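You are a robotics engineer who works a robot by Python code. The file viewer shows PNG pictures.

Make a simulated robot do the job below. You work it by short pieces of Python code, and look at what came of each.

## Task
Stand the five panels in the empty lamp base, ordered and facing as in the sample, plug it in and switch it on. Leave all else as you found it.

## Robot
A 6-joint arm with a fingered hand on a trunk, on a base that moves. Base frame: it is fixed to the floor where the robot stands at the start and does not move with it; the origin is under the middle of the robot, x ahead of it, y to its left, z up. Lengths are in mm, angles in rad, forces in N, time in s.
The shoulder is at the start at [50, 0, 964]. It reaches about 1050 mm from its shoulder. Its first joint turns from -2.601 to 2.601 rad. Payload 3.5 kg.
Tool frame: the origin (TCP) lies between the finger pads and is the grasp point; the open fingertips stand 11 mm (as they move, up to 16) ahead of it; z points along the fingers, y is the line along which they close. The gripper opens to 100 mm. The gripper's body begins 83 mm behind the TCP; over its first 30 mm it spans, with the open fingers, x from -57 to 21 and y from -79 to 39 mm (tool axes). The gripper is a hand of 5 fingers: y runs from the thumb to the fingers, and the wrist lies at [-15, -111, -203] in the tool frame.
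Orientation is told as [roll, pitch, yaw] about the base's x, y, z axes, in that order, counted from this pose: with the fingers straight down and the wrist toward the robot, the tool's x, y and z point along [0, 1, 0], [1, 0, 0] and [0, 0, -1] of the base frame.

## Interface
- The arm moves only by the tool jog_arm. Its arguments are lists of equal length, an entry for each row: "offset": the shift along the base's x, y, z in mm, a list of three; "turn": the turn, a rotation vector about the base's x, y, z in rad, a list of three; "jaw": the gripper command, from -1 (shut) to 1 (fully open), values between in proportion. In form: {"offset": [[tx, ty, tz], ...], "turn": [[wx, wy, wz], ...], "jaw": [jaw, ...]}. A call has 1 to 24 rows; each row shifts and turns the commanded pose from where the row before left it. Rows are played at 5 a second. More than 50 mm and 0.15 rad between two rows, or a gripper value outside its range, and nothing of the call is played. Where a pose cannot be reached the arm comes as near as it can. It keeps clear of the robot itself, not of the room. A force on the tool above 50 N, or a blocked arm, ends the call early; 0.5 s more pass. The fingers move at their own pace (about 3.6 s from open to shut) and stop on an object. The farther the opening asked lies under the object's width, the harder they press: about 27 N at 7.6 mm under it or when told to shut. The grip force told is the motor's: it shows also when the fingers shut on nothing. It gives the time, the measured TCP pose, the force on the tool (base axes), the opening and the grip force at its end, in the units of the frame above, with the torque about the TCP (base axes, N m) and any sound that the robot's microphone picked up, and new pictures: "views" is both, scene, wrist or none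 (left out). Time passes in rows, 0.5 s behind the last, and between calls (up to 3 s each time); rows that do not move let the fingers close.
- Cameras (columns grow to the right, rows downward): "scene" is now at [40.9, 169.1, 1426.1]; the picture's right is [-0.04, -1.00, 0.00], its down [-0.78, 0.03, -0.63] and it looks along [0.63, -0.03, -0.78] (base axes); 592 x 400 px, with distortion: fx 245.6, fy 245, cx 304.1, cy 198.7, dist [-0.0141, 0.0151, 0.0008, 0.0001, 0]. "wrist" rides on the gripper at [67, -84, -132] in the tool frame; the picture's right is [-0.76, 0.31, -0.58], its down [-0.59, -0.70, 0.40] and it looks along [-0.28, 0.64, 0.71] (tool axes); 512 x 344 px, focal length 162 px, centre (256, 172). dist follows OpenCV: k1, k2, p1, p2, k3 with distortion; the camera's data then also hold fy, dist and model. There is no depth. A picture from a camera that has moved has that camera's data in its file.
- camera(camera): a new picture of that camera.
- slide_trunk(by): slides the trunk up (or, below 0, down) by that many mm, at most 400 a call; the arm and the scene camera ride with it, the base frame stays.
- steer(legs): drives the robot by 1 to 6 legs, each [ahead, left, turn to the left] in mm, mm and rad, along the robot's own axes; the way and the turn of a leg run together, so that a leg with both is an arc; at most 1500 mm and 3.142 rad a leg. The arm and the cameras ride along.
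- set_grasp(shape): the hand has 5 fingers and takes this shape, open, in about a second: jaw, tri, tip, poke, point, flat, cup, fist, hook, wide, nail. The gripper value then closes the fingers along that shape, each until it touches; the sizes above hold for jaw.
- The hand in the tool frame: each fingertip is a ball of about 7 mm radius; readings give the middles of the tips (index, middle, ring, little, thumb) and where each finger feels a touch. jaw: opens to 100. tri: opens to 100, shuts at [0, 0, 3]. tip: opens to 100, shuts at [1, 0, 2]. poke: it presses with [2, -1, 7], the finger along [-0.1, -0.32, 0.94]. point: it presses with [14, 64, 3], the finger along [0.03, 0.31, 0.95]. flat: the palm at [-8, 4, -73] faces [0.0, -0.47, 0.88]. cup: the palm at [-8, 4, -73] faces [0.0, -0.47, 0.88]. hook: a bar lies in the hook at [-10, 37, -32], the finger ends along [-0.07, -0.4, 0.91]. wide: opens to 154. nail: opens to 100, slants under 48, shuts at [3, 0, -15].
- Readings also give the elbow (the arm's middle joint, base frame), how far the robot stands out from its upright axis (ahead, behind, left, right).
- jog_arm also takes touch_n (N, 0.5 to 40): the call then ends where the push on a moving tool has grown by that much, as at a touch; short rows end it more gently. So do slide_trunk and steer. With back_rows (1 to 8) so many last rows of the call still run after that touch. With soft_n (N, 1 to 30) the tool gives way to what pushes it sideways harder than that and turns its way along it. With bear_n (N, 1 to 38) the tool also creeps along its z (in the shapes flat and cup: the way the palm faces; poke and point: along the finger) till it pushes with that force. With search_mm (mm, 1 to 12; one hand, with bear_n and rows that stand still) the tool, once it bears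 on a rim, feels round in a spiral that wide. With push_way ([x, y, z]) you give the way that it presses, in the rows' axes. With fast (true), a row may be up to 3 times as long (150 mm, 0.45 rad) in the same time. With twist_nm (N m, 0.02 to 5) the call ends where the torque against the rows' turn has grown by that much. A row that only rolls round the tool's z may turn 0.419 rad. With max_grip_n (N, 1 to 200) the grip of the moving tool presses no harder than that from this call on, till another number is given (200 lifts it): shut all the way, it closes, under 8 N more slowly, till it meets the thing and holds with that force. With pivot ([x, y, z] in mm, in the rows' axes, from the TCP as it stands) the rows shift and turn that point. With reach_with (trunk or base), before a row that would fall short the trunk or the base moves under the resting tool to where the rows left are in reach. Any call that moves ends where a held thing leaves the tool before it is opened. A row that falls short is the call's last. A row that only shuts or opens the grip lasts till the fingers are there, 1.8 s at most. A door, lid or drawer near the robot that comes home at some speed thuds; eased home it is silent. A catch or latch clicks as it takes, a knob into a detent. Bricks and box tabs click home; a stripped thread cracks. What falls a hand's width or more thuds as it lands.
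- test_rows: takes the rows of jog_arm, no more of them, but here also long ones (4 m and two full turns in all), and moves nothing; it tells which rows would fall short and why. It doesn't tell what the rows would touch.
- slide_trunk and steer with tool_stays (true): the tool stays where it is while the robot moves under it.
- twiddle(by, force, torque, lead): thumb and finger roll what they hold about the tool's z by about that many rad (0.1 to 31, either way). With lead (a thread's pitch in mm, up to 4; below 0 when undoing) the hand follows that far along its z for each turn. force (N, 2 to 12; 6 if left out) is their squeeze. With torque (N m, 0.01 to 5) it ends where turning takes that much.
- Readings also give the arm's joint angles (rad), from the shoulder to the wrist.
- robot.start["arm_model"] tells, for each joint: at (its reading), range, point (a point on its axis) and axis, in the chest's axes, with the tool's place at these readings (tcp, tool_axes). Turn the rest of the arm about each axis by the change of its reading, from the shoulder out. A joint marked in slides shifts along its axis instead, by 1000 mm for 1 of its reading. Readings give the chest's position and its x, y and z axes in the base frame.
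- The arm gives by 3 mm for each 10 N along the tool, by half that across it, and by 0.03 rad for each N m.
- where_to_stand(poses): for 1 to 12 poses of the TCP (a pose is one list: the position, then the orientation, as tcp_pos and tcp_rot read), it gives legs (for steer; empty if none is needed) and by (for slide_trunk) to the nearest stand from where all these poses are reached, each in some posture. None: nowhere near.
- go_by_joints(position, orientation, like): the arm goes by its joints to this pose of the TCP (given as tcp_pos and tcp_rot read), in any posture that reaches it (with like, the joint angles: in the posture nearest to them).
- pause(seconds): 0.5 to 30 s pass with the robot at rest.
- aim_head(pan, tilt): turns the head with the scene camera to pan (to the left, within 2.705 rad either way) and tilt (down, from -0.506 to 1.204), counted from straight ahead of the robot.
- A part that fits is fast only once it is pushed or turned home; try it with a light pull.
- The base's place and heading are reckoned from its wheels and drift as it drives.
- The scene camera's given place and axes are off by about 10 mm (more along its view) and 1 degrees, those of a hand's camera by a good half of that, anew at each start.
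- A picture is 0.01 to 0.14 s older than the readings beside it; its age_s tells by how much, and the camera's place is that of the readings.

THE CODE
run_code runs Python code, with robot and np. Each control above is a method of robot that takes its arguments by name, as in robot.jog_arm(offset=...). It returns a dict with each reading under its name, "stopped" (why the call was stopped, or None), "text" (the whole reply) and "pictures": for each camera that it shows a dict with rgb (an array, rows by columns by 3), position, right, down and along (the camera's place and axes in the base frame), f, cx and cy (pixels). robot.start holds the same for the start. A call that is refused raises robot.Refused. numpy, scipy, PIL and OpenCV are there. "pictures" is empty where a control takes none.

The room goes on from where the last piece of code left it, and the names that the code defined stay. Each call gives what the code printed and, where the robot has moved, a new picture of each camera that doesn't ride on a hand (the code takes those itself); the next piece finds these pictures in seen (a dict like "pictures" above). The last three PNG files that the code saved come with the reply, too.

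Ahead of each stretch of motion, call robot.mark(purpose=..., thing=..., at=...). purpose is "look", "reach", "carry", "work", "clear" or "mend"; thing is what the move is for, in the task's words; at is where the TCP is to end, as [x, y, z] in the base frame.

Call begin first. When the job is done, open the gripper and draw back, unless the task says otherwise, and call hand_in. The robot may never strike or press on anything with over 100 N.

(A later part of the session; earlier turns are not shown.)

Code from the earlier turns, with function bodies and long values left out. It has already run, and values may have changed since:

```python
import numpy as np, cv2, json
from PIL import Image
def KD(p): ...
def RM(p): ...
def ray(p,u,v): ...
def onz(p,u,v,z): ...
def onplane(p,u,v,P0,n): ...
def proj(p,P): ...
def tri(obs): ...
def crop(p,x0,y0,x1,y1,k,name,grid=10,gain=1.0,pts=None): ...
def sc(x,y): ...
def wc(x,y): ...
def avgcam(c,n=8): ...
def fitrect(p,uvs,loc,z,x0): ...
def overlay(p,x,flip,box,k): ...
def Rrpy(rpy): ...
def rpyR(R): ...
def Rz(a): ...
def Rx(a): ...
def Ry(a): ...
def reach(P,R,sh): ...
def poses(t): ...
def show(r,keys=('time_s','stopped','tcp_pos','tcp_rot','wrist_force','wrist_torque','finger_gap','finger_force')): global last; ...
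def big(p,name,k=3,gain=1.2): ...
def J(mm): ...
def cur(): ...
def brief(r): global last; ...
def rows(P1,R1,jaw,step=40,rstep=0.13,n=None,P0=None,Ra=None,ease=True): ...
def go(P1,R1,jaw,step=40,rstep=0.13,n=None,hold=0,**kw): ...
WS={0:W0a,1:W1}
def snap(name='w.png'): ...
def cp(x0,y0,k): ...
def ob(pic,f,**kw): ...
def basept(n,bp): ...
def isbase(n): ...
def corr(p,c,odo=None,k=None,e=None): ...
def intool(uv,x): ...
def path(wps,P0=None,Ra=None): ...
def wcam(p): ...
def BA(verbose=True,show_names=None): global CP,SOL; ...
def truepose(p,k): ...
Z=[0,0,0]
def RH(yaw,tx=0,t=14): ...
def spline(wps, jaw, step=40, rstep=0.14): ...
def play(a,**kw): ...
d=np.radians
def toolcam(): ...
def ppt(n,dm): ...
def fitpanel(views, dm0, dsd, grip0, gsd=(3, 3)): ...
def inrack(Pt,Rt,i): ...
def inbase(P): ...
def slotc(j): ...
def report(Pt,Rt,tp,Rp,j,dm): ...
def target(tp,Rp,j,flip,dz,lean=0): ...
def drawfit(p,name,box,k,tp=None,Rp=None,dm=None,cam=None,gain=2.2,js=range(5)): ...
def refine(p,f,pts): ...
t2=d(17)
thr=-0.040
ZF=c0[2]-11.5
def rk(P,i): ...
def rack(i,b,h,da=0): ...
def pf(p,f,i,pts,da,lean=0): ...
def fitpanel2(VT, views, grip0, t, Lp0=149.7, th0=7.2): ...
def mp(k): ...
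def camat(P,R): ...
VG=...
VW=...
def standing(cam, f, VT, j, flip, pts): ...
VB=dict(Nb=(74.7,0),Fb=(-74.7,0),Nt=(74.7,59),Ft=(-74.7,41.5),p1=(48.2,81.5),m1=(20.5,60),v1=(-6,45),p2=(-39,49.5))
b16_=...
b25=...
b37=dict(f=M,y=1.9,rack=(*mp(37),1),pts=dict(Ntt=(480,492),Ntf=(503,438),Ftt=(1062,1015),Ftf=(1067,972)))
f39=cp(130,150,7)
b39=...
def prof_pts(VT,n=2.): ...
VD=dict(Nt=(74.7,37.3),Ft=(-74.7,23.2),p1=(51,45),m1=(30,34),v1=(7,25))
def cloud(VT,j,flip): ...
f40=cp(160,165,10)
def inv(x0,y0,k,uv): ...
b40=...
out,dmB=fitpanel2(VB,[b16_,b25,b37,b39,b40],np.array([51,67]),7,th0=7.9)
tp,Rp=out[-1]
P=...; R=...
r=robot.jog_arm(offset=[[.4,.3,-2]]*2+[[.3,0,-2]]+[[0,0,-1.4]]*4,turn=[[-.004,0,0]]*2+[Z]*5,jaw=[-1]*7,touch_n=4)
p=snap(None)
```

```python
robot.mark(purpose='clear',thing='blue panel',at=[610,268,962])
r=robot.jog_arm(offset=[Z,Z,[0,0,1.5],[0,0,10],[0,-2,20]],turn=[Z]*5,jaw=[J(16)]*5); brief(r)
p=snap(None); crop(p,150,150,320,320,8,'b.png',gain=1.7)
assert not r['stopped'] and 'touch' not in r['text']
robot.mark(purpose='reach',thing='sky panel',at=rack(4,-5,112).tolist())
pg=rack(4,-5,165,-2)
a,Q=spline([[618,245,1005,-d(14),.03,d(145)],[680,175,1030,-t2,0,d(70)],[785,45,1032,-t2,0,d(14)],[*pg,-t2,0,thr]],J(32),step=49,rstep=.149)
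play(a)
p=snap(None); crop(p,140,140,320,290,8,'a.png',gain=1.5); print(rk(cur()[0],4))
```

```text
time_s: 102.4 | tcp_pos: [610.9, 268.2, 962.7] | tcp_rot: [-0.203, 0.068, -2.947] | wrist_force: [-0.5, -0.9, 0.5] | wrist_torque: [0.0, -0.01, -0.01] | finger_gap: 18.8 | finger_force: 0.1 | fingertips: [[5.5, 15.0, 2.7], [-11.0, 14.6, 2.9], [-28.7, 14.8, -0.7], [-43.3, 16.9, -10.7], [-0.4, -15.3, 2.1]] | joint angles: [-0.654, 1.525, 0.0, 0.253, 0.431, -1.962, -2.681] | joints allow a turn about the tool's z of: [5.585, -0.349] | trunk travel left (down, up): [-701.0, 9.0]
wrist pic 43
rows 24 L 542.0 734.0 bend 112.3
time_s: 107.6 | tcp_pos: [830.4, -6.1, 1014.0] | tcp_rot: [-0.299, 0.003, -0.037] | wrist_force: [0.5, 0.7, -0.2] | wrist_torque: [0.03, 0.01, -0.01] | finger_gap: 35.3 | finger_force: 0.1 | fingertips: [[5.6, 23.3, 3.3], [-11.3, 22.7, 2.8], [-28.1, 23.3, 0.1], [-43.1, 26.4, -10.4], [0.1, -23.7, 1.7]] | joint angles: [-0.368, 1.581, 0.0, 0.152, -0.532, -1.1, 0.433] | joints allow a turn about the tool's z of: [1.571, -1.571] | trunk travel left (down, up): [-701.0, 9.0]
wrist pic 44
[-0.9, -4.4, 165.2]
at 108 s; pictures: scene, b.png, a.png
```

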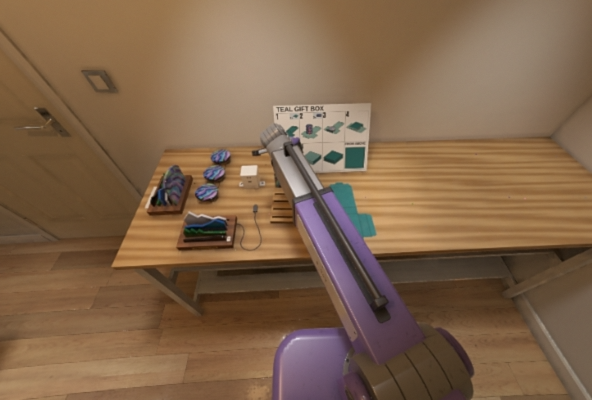

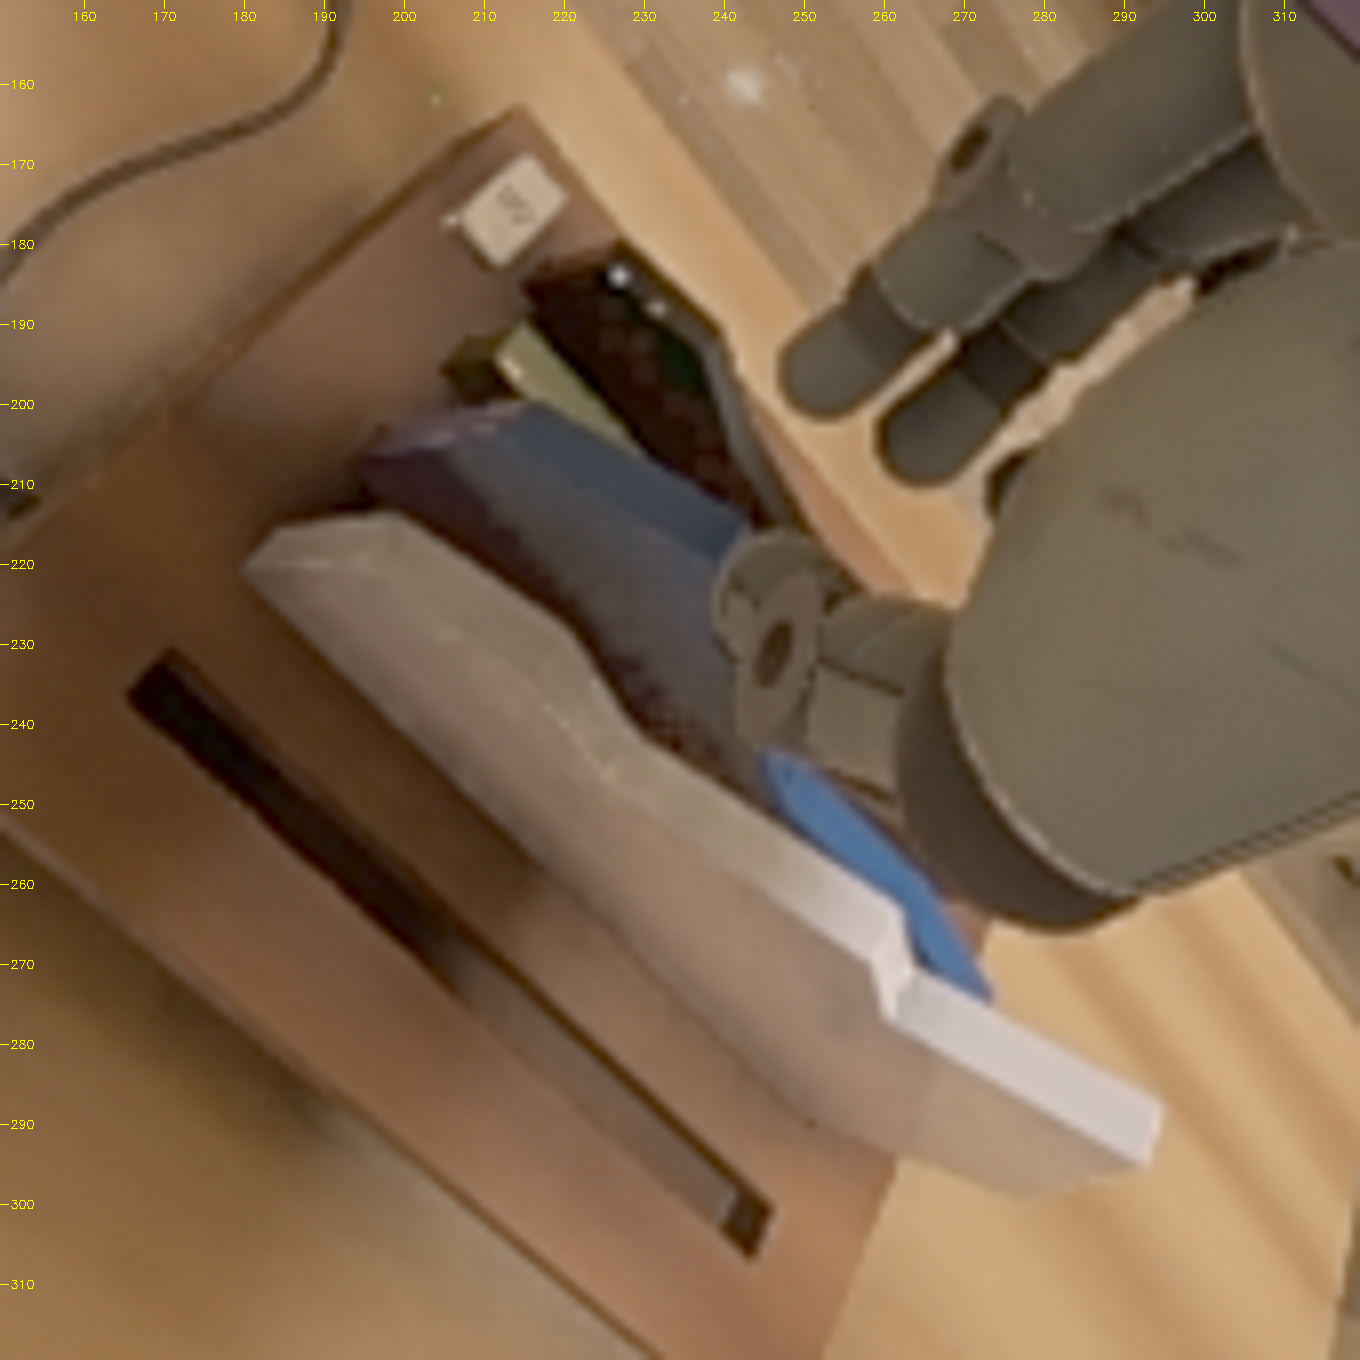

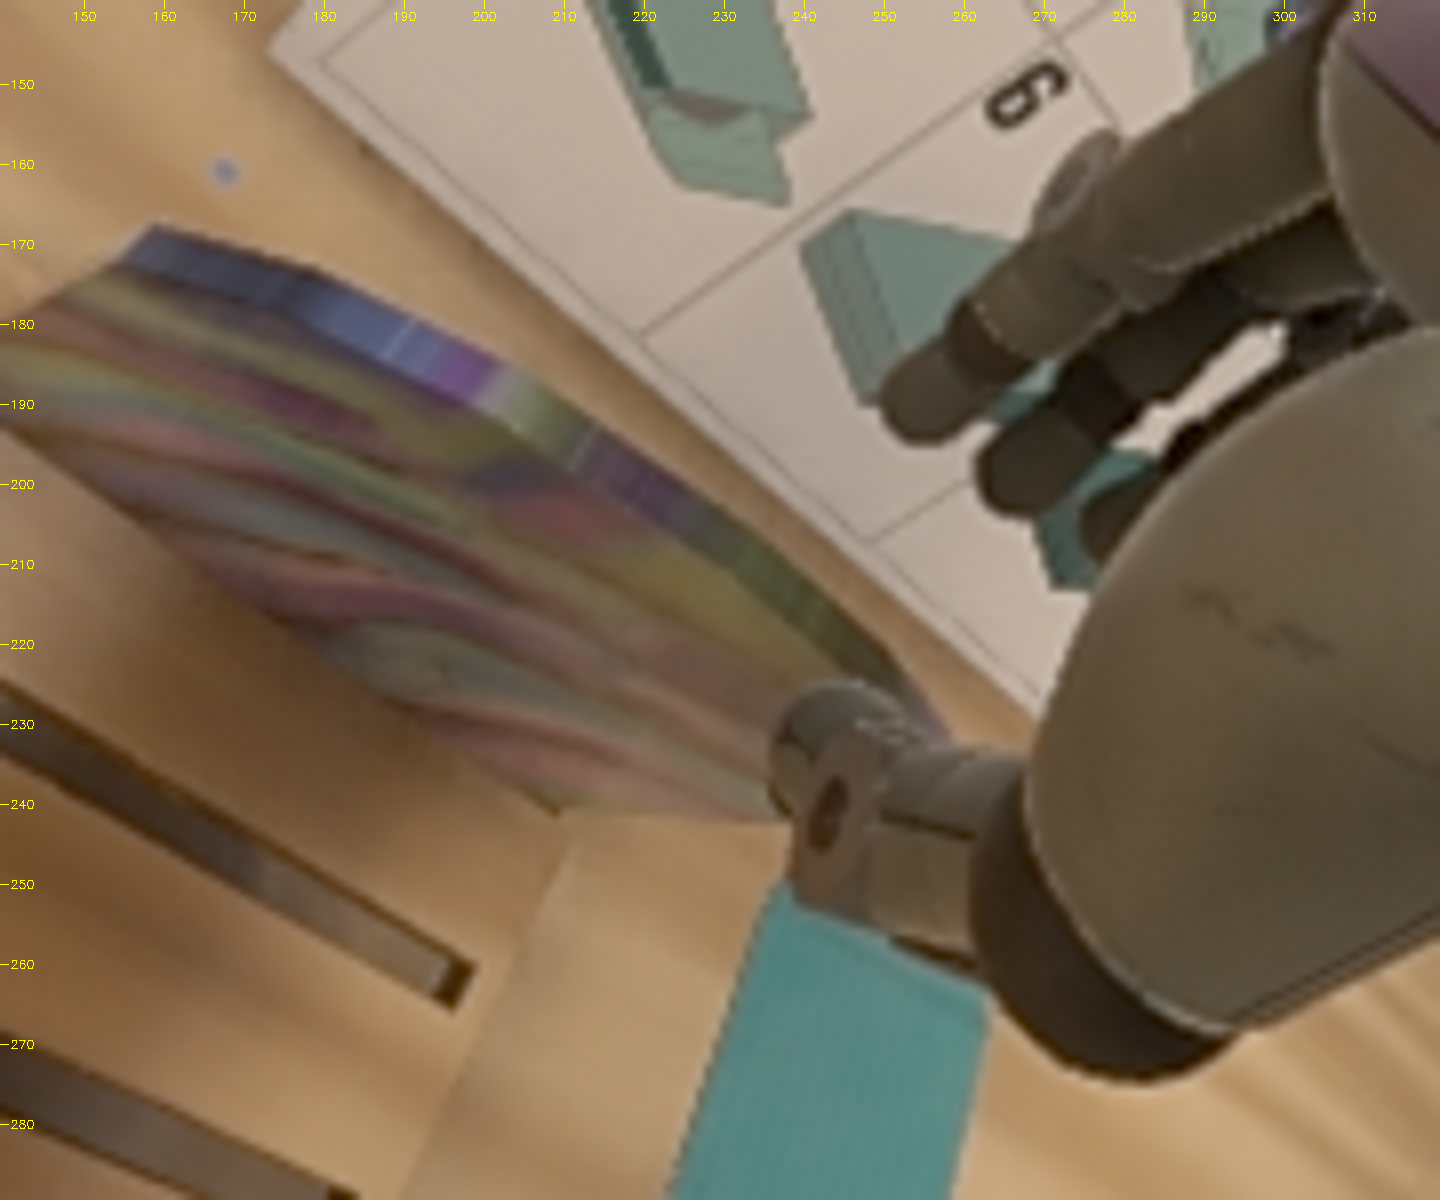

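```python
f44=cp(140,140,8); c44=wcam(WS[44])
pk=[rk(onz(c44,*f44(*q),ZF+h),4) for q,h in [((113,265),91),((156,221),91),((280,316),111.5),((318,268),111.5)]]; print(pk)
VS=dict(Nb=(74.7,0),Fb=(-74.7,0),Nt=(74.7,91),Ft=(-74.7,117),p1=(59,111.5),p2=(38.5,124.5),p3=(10,133),p4=(-29,137),p5=(-52,133))
c30=wcam(WS[30])
xw,res=fitrect(c30,[wc(417,209),wc(610,368),wc(744,296),wc(413,250),wc(595,401)],[(-66,-100,0),(66,-100,0),(66,100,0),(-66,-100,-27),(66,-100,-27)],871,[820,518,-1.57]);print(xw,res.round(1))
ims=[]
for flip in (1,-1):
    crop(WS[30],150,20,280,130,7,'t.png',grid=0,gain=1.4); a_=np.array(Image.open('t.png'))
    for i,(VT,fl,col) in enumerate([(VD,-1,(255,0,0)),(VG,1,(0,255,0)),(VB,-1,(0,255,255)),(VW,-1,(255,255,0)),(VS,1,(255,0,255))]):
        pts=[(-74.7,11)]+sorted(v for k,v in VT.items() if k[1]!='b')+[(74.7,11)]
        Pp=np.array([Rz(xw[2])@[-44+22*i,u*fl*flip,h-11]+[xw[0],xw[1],xw[3]] for u,h in pts])
        cv2.polylines(a_,[((proj(c30,Pp)-[150,20]+.5)*7).astype(np.int32)],False,col,1)
    ims.append(a_)
Image.fromarray(np.hstack(ims)).save('t.png')
da=float(np.mean([q[0] for q in pk])); assert abs(da)<5
r=robot.jog_arm(**rows(rack(4,-5,112,da),RH(thr,0,17),J(24),n=5)); brief(r); print(rk(cur()[0],4))
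r=robot.jog_arm(offset=[Z]*4,turn=[Z]*4,jaw=[-1]*4,max_grip_n=18); brief(r)
p=snap(None); crop(p,120,120,330,290,7,'a.png',gain=1.5)
```

```text
[[-2.7, 74.2, 91.0], [5.3, 74.3, 91.0], [-3.4, 59.5, 111.5], [4.5, 59.8, 111.5]]
[812.857 518.435  -1.553 869.254] [-0.1 -0.4 -0.2  0.   0.2 -0.2  0.2  0.6  0.  -0.1 -0.1]
time_s: 109.2 | tcp_pos: [831.8, -5.3, 958.7] | tcp_rot: [-0.3, -0.002, -0.047] | wrist_force: [-0.7, 0.7, 0.6] | wrist_torque: [0.0, 0.0, 0.01] | finger_gap: 28.7 | finger_force: 0.1 | fingertips: [[5.7, 21.3, 2.5], [-10.9, 19.2, 3.0], [-28.0, 19.4, -0.1], [-43.2, 21.6, -11.4], [1.0, -19.9, 1.9]] | joint angles: [-0.37, 1.496, 0.0, 0.155, -0.564, -1.03, 0.494] | joints allow a turn about the tool's z of: [1.745, -1.745] | trunk travel left (down, up): [-701.0, 9.0]
[0.4, -3.6, 109.9]
time_s: 111.5 | tcp_pos: [832.6, -6.1, 958.8] | tcp_rot: [-0.299, -0.001, -0.042] | wrist_force: [0.5, -1.2, 1.8] | mean force: [0.04, -0.31, 0.39] | wrist_torque: [-0.04, -0.04, 0.09] | finger_gap: 11.0 | finger_force: 17.8 | fingertips: [[6.6, 12.3, 2.5], [-5.8, 9.9, 5.1], [-27.3, 12.0, -0.4], [-43.0, 12.6, -10.7], [2.0, -7.2, 2.4]] | touch: [-, [-5.3, 5.6, 3.4], [-26.6, 5.3, 0.2], -, [2.1, -2.6, 2.2]] | joint angles: [-0.368, 1.496, 0.0, 0.155, -0.564, -1.028, 0.489] | joints allow a turn about the tool's z of: [1.745, -1.745] | trunk travel left (down, up): [-701.0, 9.0]
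wrist pic 45
at 111 s; pictures: scene, t.png, a.png
```

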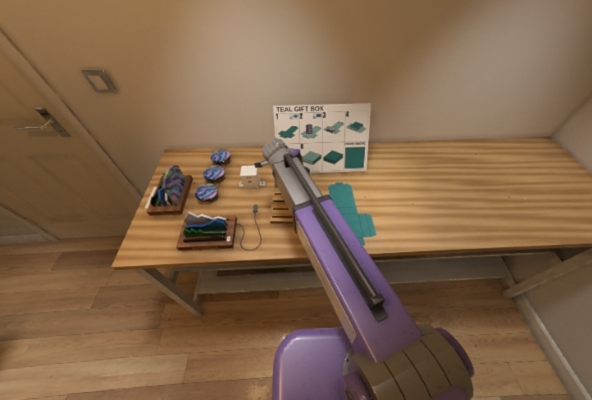

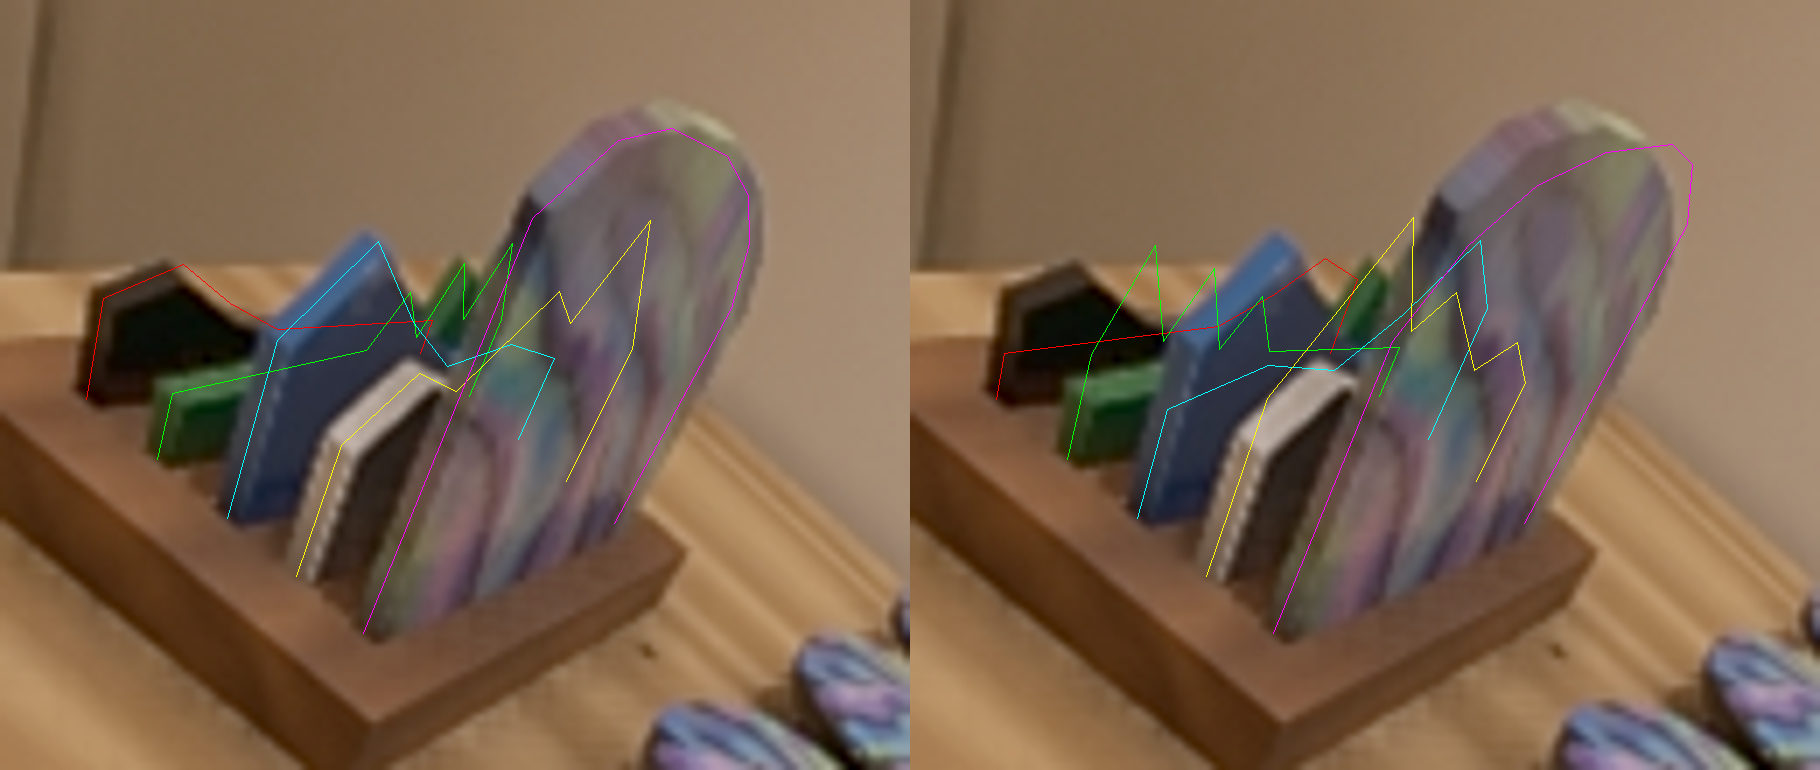

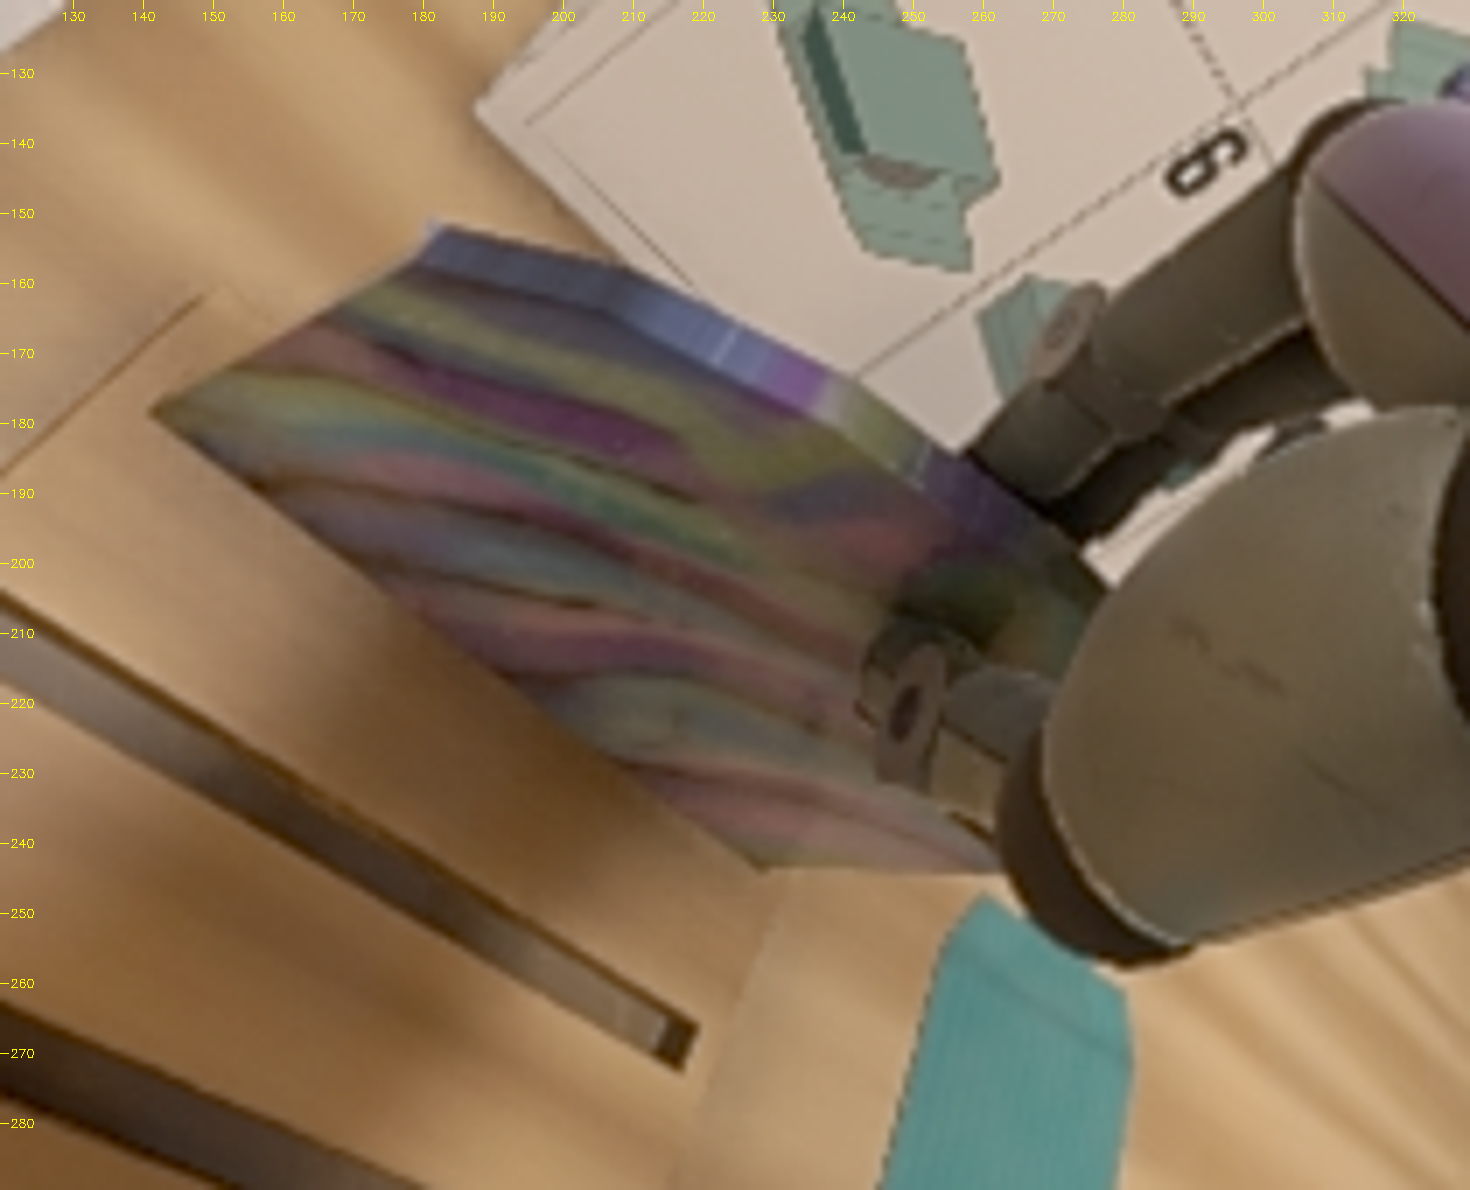

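```python
robot.mark(purpose='carry',thing='sky panel',at=[657,316,970])
r=robot.jog_arm(offset=[[0,0,4],[0,0,6],[0,0,9],[-4,2,14],[-10,6,14]],turn=[Z]*3+[[0,0,.04]]*2,jaw=[-1]*5); brief(r)
p=snap(None); crop(p,120,120,330,290,7,'a.png',gain=1.5)
```

```text
time_s: 112.9 | tcp_pos: [816.3, 1.3, 1006.0] | tcp_rot: [-0.303, 0.0, 0.036] | wrist_force: [0.1, 0.0, -2.1] | wrist_torque: [-0.02, 0.02, 0.0] | finger_gap: 7.3 | finger_force: 18.4 | fingertips: [[5.6, 14.8, 1.8], [-14.6, 3.5, 3.1], [-26.8, 8.9, -1.6], [-43.0, 11.4, -10.7], [4.7, -6.2, 2.8]] | touch: [[7.6, 11.2, 1.7], [-11.1, -0.1, 3.4], -, -, [1.6, -2.5, 2.4]] | joint angles: [-0.379, 1.571, 0.0, 0.138, -0.508, -1.059, 0.377] | joints allow a turn about the tool's z of: [1.745, -1.571] | trunk travel left (down, up): [-701.0, 9.0]
wrist pic 46
at 113 s; pictures: scene, a.png
```

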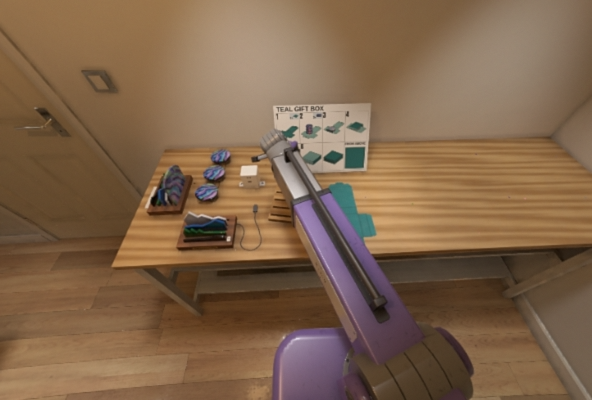

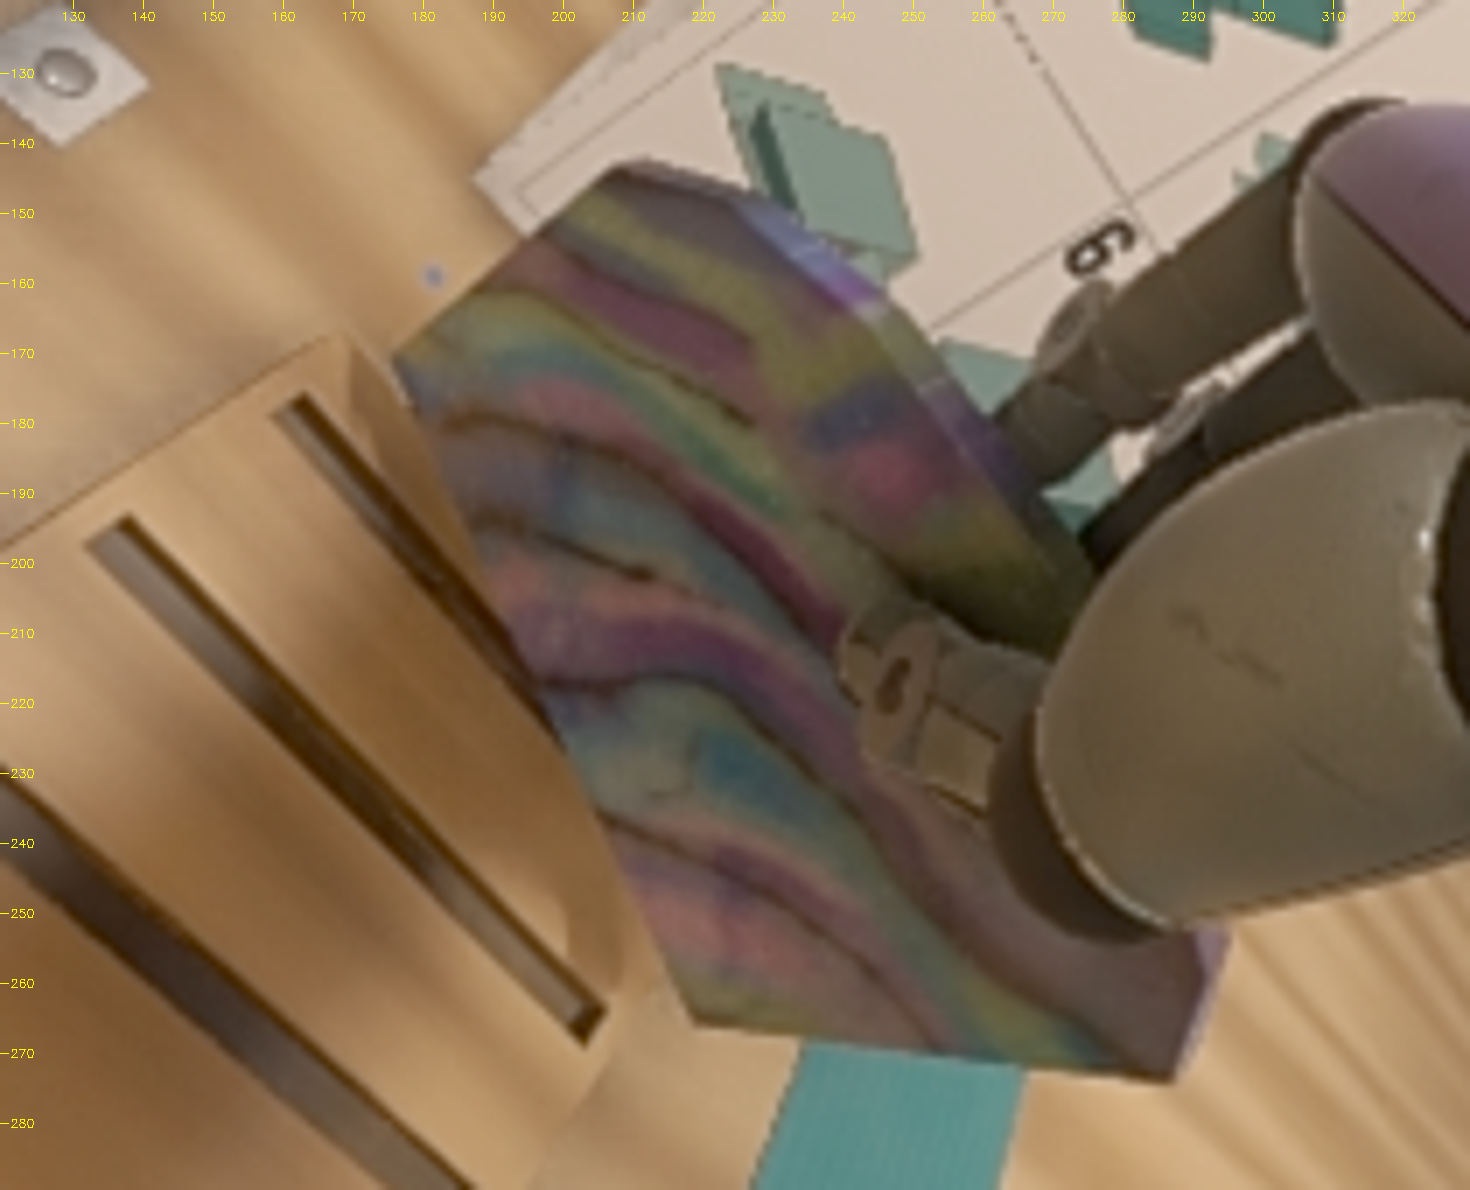

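```python
f45=cp(120,120,7)
s44=dict(f=f44,rack=(*mp(44),4),pts=dict(Ntt=(113,265),Ntf=(156,221),p1t=(280,316),p1f=(318,268),Fbt_Ftt=(780,824)))
s45=dict(f=f45,y=1.5,rack=(*mp(45),4),pts=dict(Ntt=(405,262),Ntf=(446,223),p1t=(594,310),p1f=(630,265),Fbt_Ftt=(990,874)))
s46=dict(f=f45,y=2,pts=dict(Nbt=(388,357),Fbt=(696,1025),Ftt=(1174,1085),p5t=(1205,975),p5f=(1233,937),Ntt=(614,166),p1t=(735,207)))
out,dmS=fitpanel2(VS,[s44,s45,s46],np.array([-4,107.5]),17,th0=7.8)
a,Q=spline([[760,55,1012,-t2,0,.25],[706,205,1010,-t2,0,.42]],-1,step=35,rstep=.1)
play(a)
p=snap(None); drawfit(p,'a.png',(110,100,330,300),7,gain=1.5)
```

```text
L,th,grip [149.379   7.822  -5.884 108.535] V [ 74.7   0.  -74.7  -0.   74.7  91.7 -74.7 117.7  59.8 110.9  38.5 124.5  10.  133.  -29.  137.  -56.9 131.9] rms 0.71 [('pr', np.float64(-4.1))]
 t [ 52.547   1.719 156.333] rot deg [0.34  0.209 0.142] sd [0.57 0.92 1.32] [0.64 0.25 0.29]
 t [ 38.319  -1.104 104.363] rot deg [ 1.606 -0.111  0.255] sd [0.58 0.9  0.84] [0.59 0.29 0.3 ]
 t [ 22.773   5.089 108.894] rot deg [-1.831 -7.23  30.038] sd [0.38 0.44 0.74] [0.29 0.28 0.31]
rows 8 L 566.0 617.0 bend 60.7
time_s: 115.1 | tcp_pos: [706.9, 205.2, 1009.7] | tcp_rot: [-0.286, -0.001, 0.413] | wrist_force: [-0.1, 0.4, -1.9] | wrist_torque: [0.03, -0.01, 0.0] | finger_gap: 6.5 | finger_force: 18.3 | fingertips: [[6.4, 12.4, 1.2], [-8.0, 6.9, 4.8], [-26.8, 8.9, -1.6], [-43.0, 11.4, -10.7], [3.5, -6.8, 2.2]] | touch: [[7.9, 8.9, 2.2], [-5.9, 3.6, 3.3], -, -, [1.3, -2.7, 2.7]] | joint angles: [-0.698, 1.578, 0.0, 0.117, -0.464, -1.037, 0.314] | joints allow a turn about the tool's z of: [1.745, -1.571] | trunk travel left (down, up): [-701.0, 9.0]
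wrist pic 47
at 115 s; pictures: scene, a.png
```

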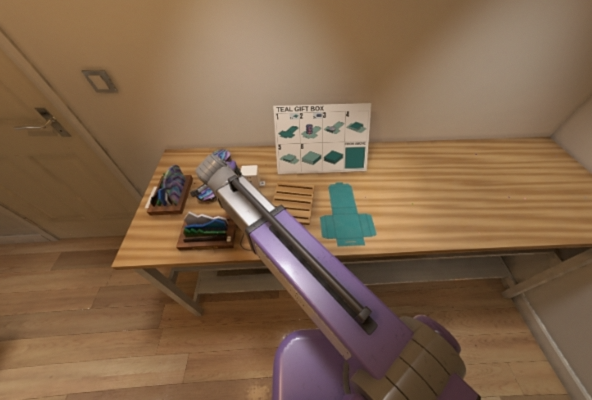

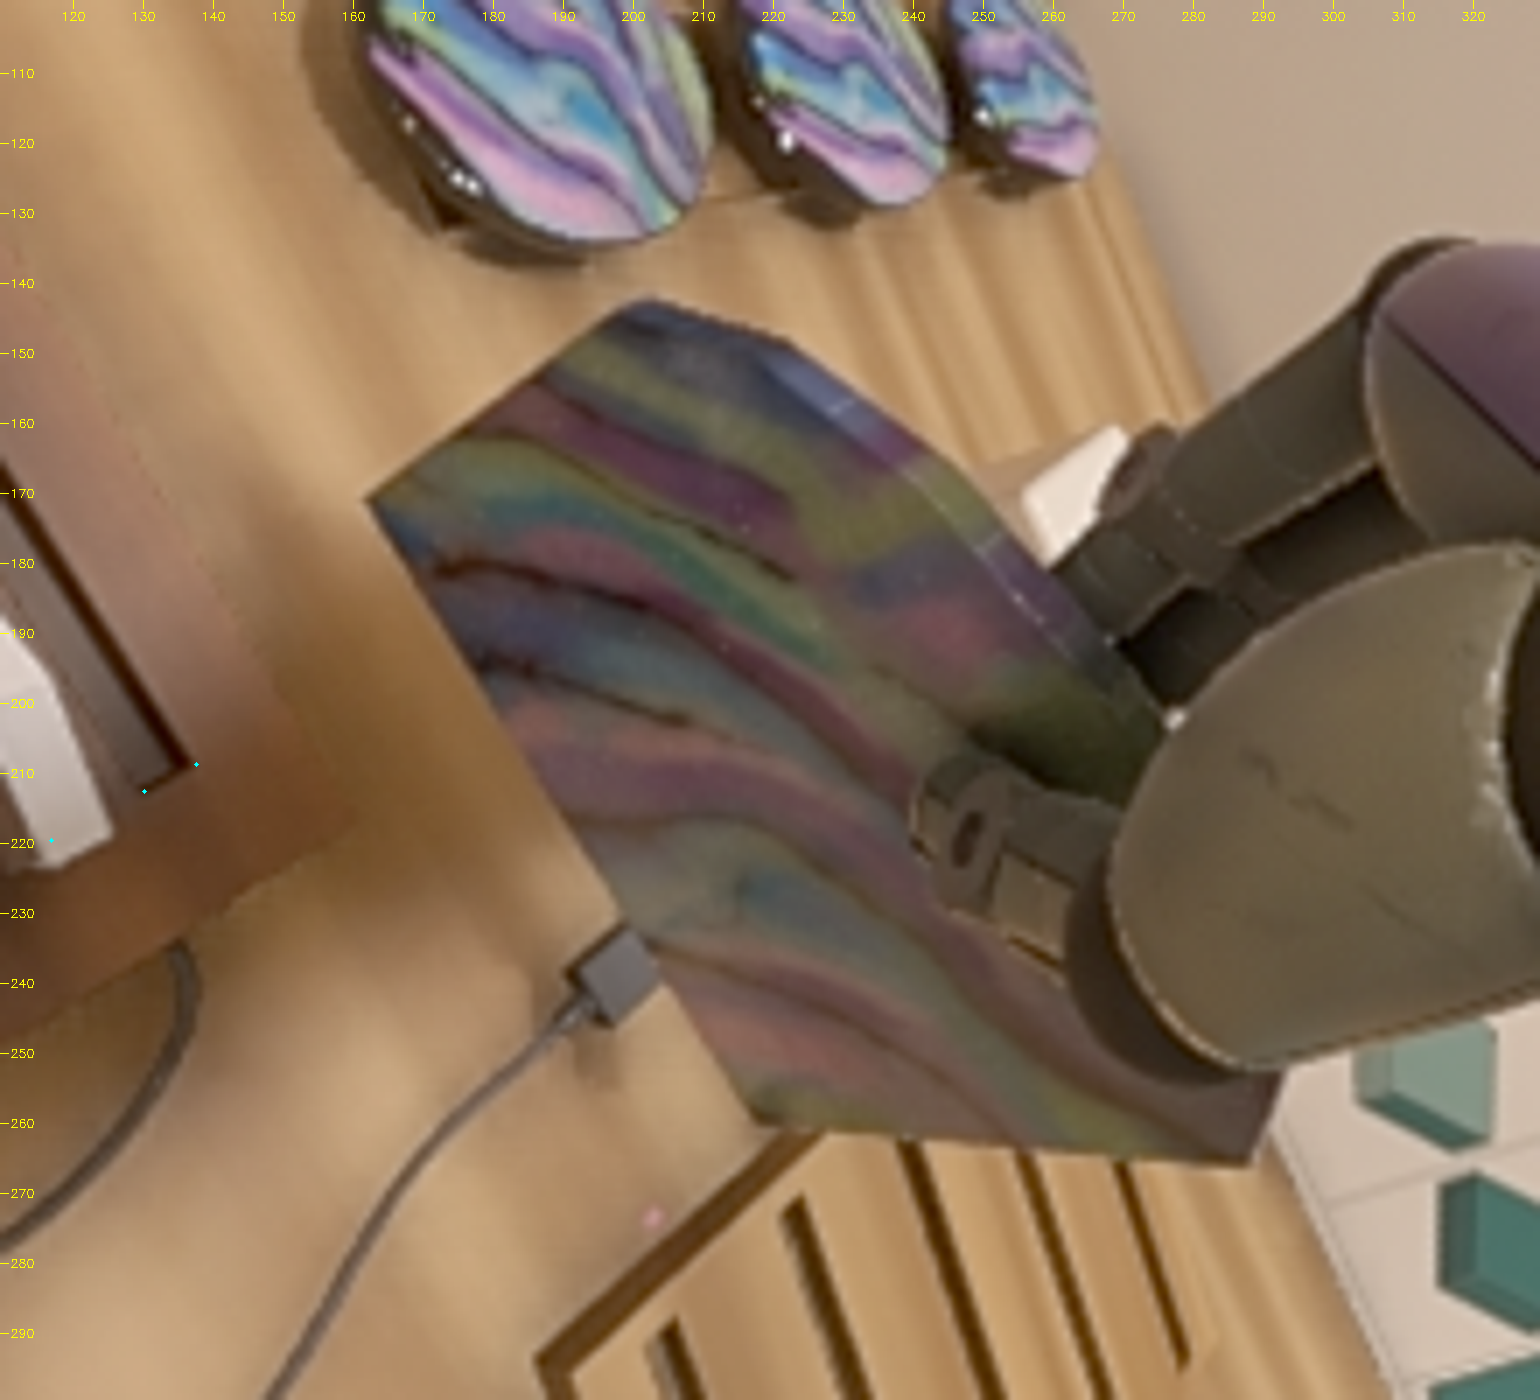

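```python
VS['p5']=(-57,132)
f47=cp(110,100,7)
s47=dict(f=f47,y=2,pts=dict(Nbt=(363,499),Fbt=(756,1125),Ftt=(1252,1169),Ntt=(612,314),Ntf=(642,296),p1f=(788,338),Nbt_Fbt=(550,798)))
out,dmS=fitpanel2(VS,[s44,s45,s47],np.array([-4,107.5]),17,th0=7.8)
tp,Rp=out[-1]
Pg,Rg=target(tp,Rp,4,0,16,lean=0.01); Pg=Pg+[3,0,0]; e=rpyR(Rg); e[2]-=.03; print(Pg,e)
report(*cur(),tp,Rp,4,dmS)
a,Q=spline([[Pg[0]+14,280,Pg[2]+10,*e],[*Pg,*e]],-1,step=22,rstep=.06)
play(a)
p=snap(None); drawfit(p,'a.png',(90,110,310,310),7,gain=1.6)
```

```text
L,th,grip [149.471   7.819  -6.441 109.123] V [ 74.7  -0.  -74.7  -0.   74.7  90.9 -74.7 118.5  59.9 110.4  38.5 124.5  10.  133.  -29.  137.  -57.  132. ] rms 0.68 [((2, 'Ntf'), np.float64(3.7))]
 t [ 52.425   1.828 156.226] rot deg [0.35  0.239 0.185] sd [0.58 0.92 1.33] [0.65 0.26 0.29]
 t [ 38.379  -0.895 104.536] rot deg [ 1.624 -0.008  0.4  ] sd [0.57 0.92 0.9 ] [0.61 0.27 0.31]
 t [ 31.038   1.48  107.991] rot deg [ 0.54  -4.317 21.565] sd [0.37 0.42 0.85] [0.27 0.28 0.34]
[661.334 313.871 999.223] [-0.221 -0.014  0.364]
  end 1 [ 46.552 -42.227  21.401]
  end -1 [  49.317 -191.356   31.111]
  up [-0.003  0.065  0.998]
rows 7 L 598.0 639.0 bend 62.5
time_s: 117.7 | tcp_pos: [662.8, 313.6, 999.6] | tcp_rot: [-0.224, -0.016, 0.374] | wrist_force: [0.5, 0.1, -1.8] | wrist_torque: [-0.01, 0.01, -0.03] | finger_gap: 5.9 | finger_force: 17.9 | fingertips: [[5.7, 14.0, 3.0], [-12.4, 6.3, 5.6], [-26.8, 8.9, -1.6], [-43.0, 11.4, -10.7], [2.0, -7.1, 1.6]] | touch: [[8.2, 8.6, 2.0], [-9.1, 1.5, 4.2], -, -, [-0.7, -2.0, 2.5]] | joint angles: [-0.862, 1.562, 0.0, 0.157, -0.527, -1.084, 0.553] | joints allow a turn about the tool's z of: [1.571, -1.745] | trunk travel left (down, up): [-701.0, 9.0]
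wrist pic 48
at 118 s; pictures: scene, a.png
```

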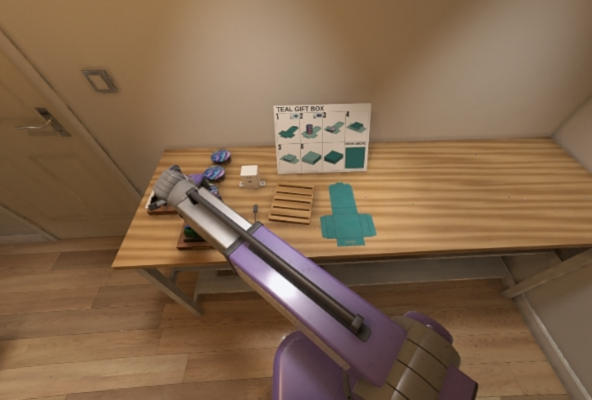

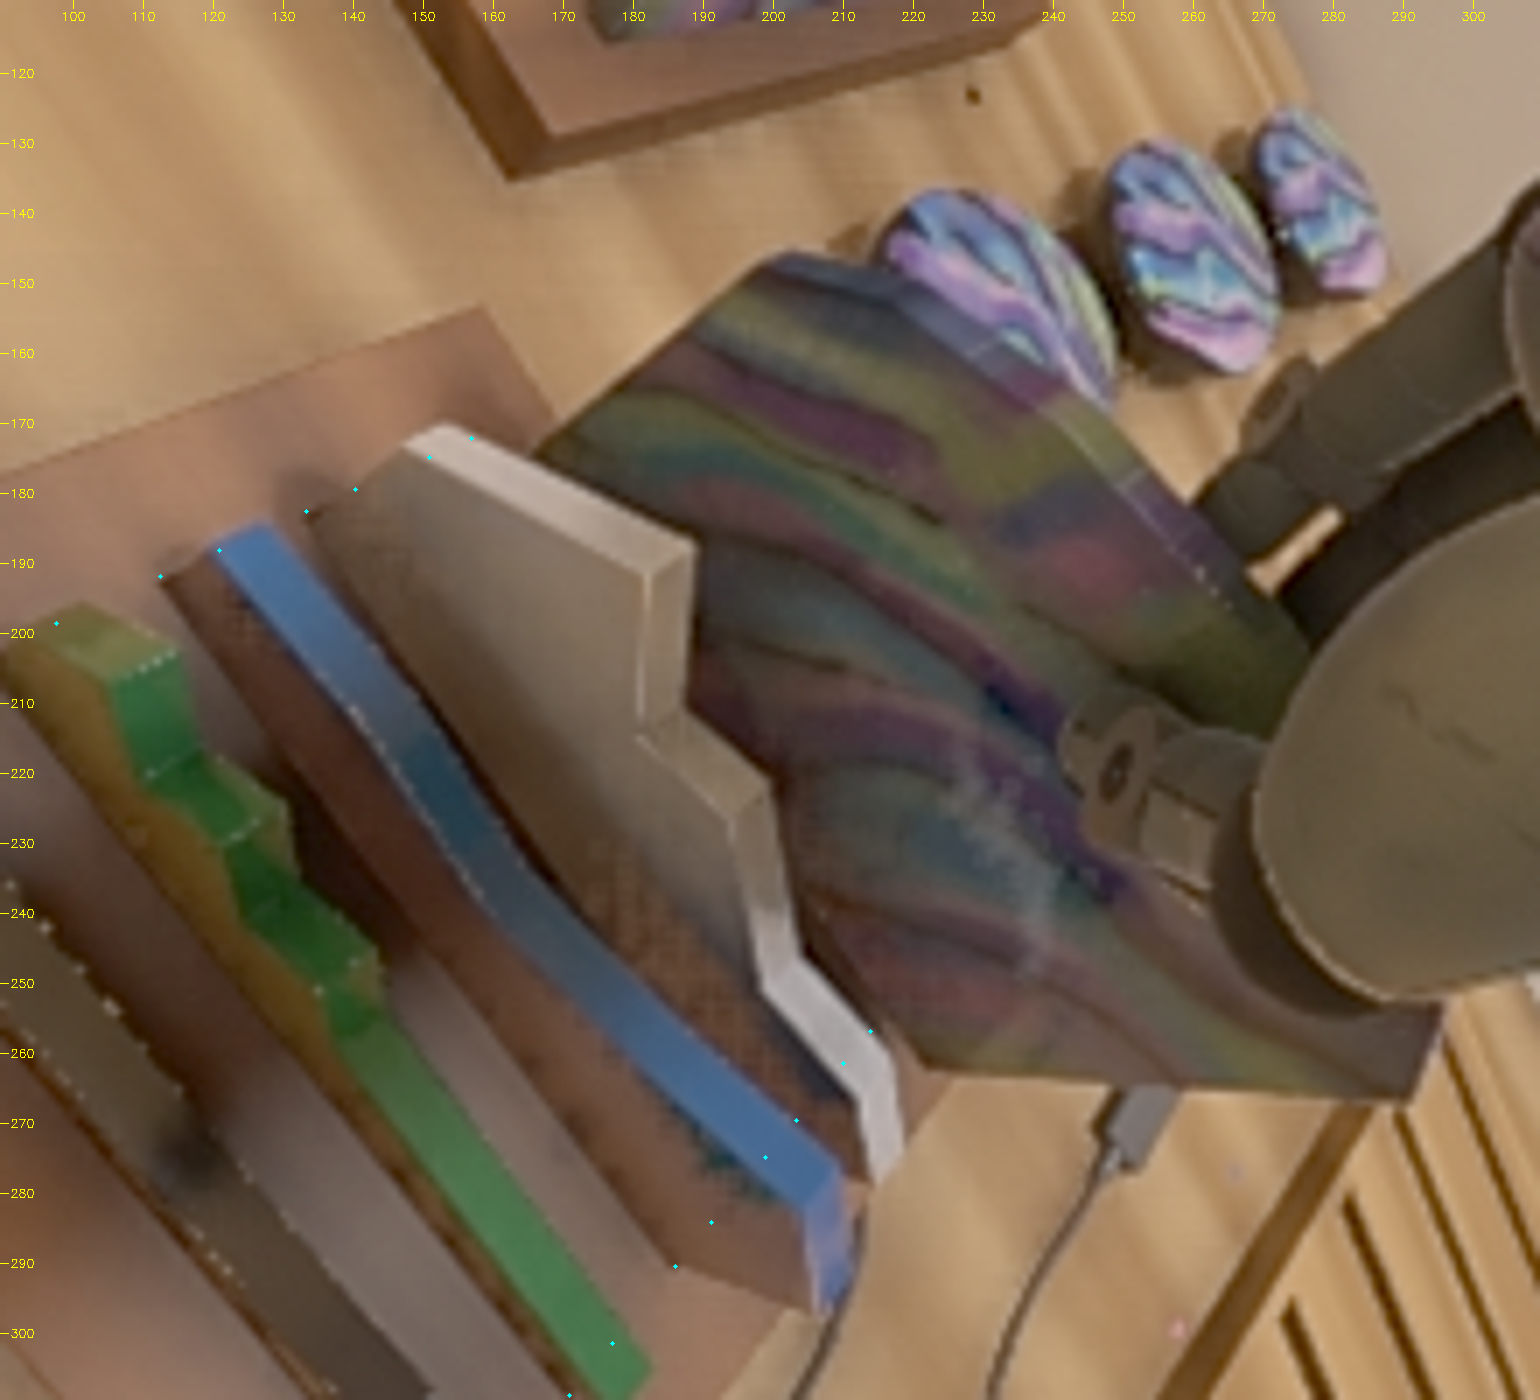

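```python
r=robot.pause(seconds=1.0); brief(r)
p=snap(None); drawfit(p,'a.png',(90,110,310,310),7,gain=1.6)
a_=WS[48]['rgb'][110:310,90:310].astype(int);b_=p['rgb'][110:310,90:310].astype(int)
Image.fromarray(np.clip(128+3*(a_-b_),0,255).astype(np.uint8)).resize((880,800)).save('b.png')
```

```text
time_s: 118.7 | tcp_pos: [662.8, 313.5, 999.7] | tcp_rot: [-0.224, -0.017, 0.374] | wrist_force: [0.5, -0.5, -1.6] | mean force: [0.09, 0.39, -1.74] | wrist_torque: [0.04, 0.02, 0.0] | finger_gap: 6.0 | finger_force: 17.9 | fingertips: [[5.7, 14.0, 3.0], [-11.9, 6.6, 3.7], [-26.8, 8.9, -1.6], [-43.0, 11.4, -10.7], [2.0, -7.1, 1.6]] | touch: [[8.1, 9.6, 2.3], [-10.0, 1.6, 4.6], -, -, [0.0, -1.7, 3.1]] | joint angles: [-0.862, 1.562, 0.0, 0.157, -0.527, -1.084, 0.553] | trunk travel left (down, up): [-701.0, 9.0]
wrist pic 49
at 119 s; pictures: scene, a.png, b.png
```

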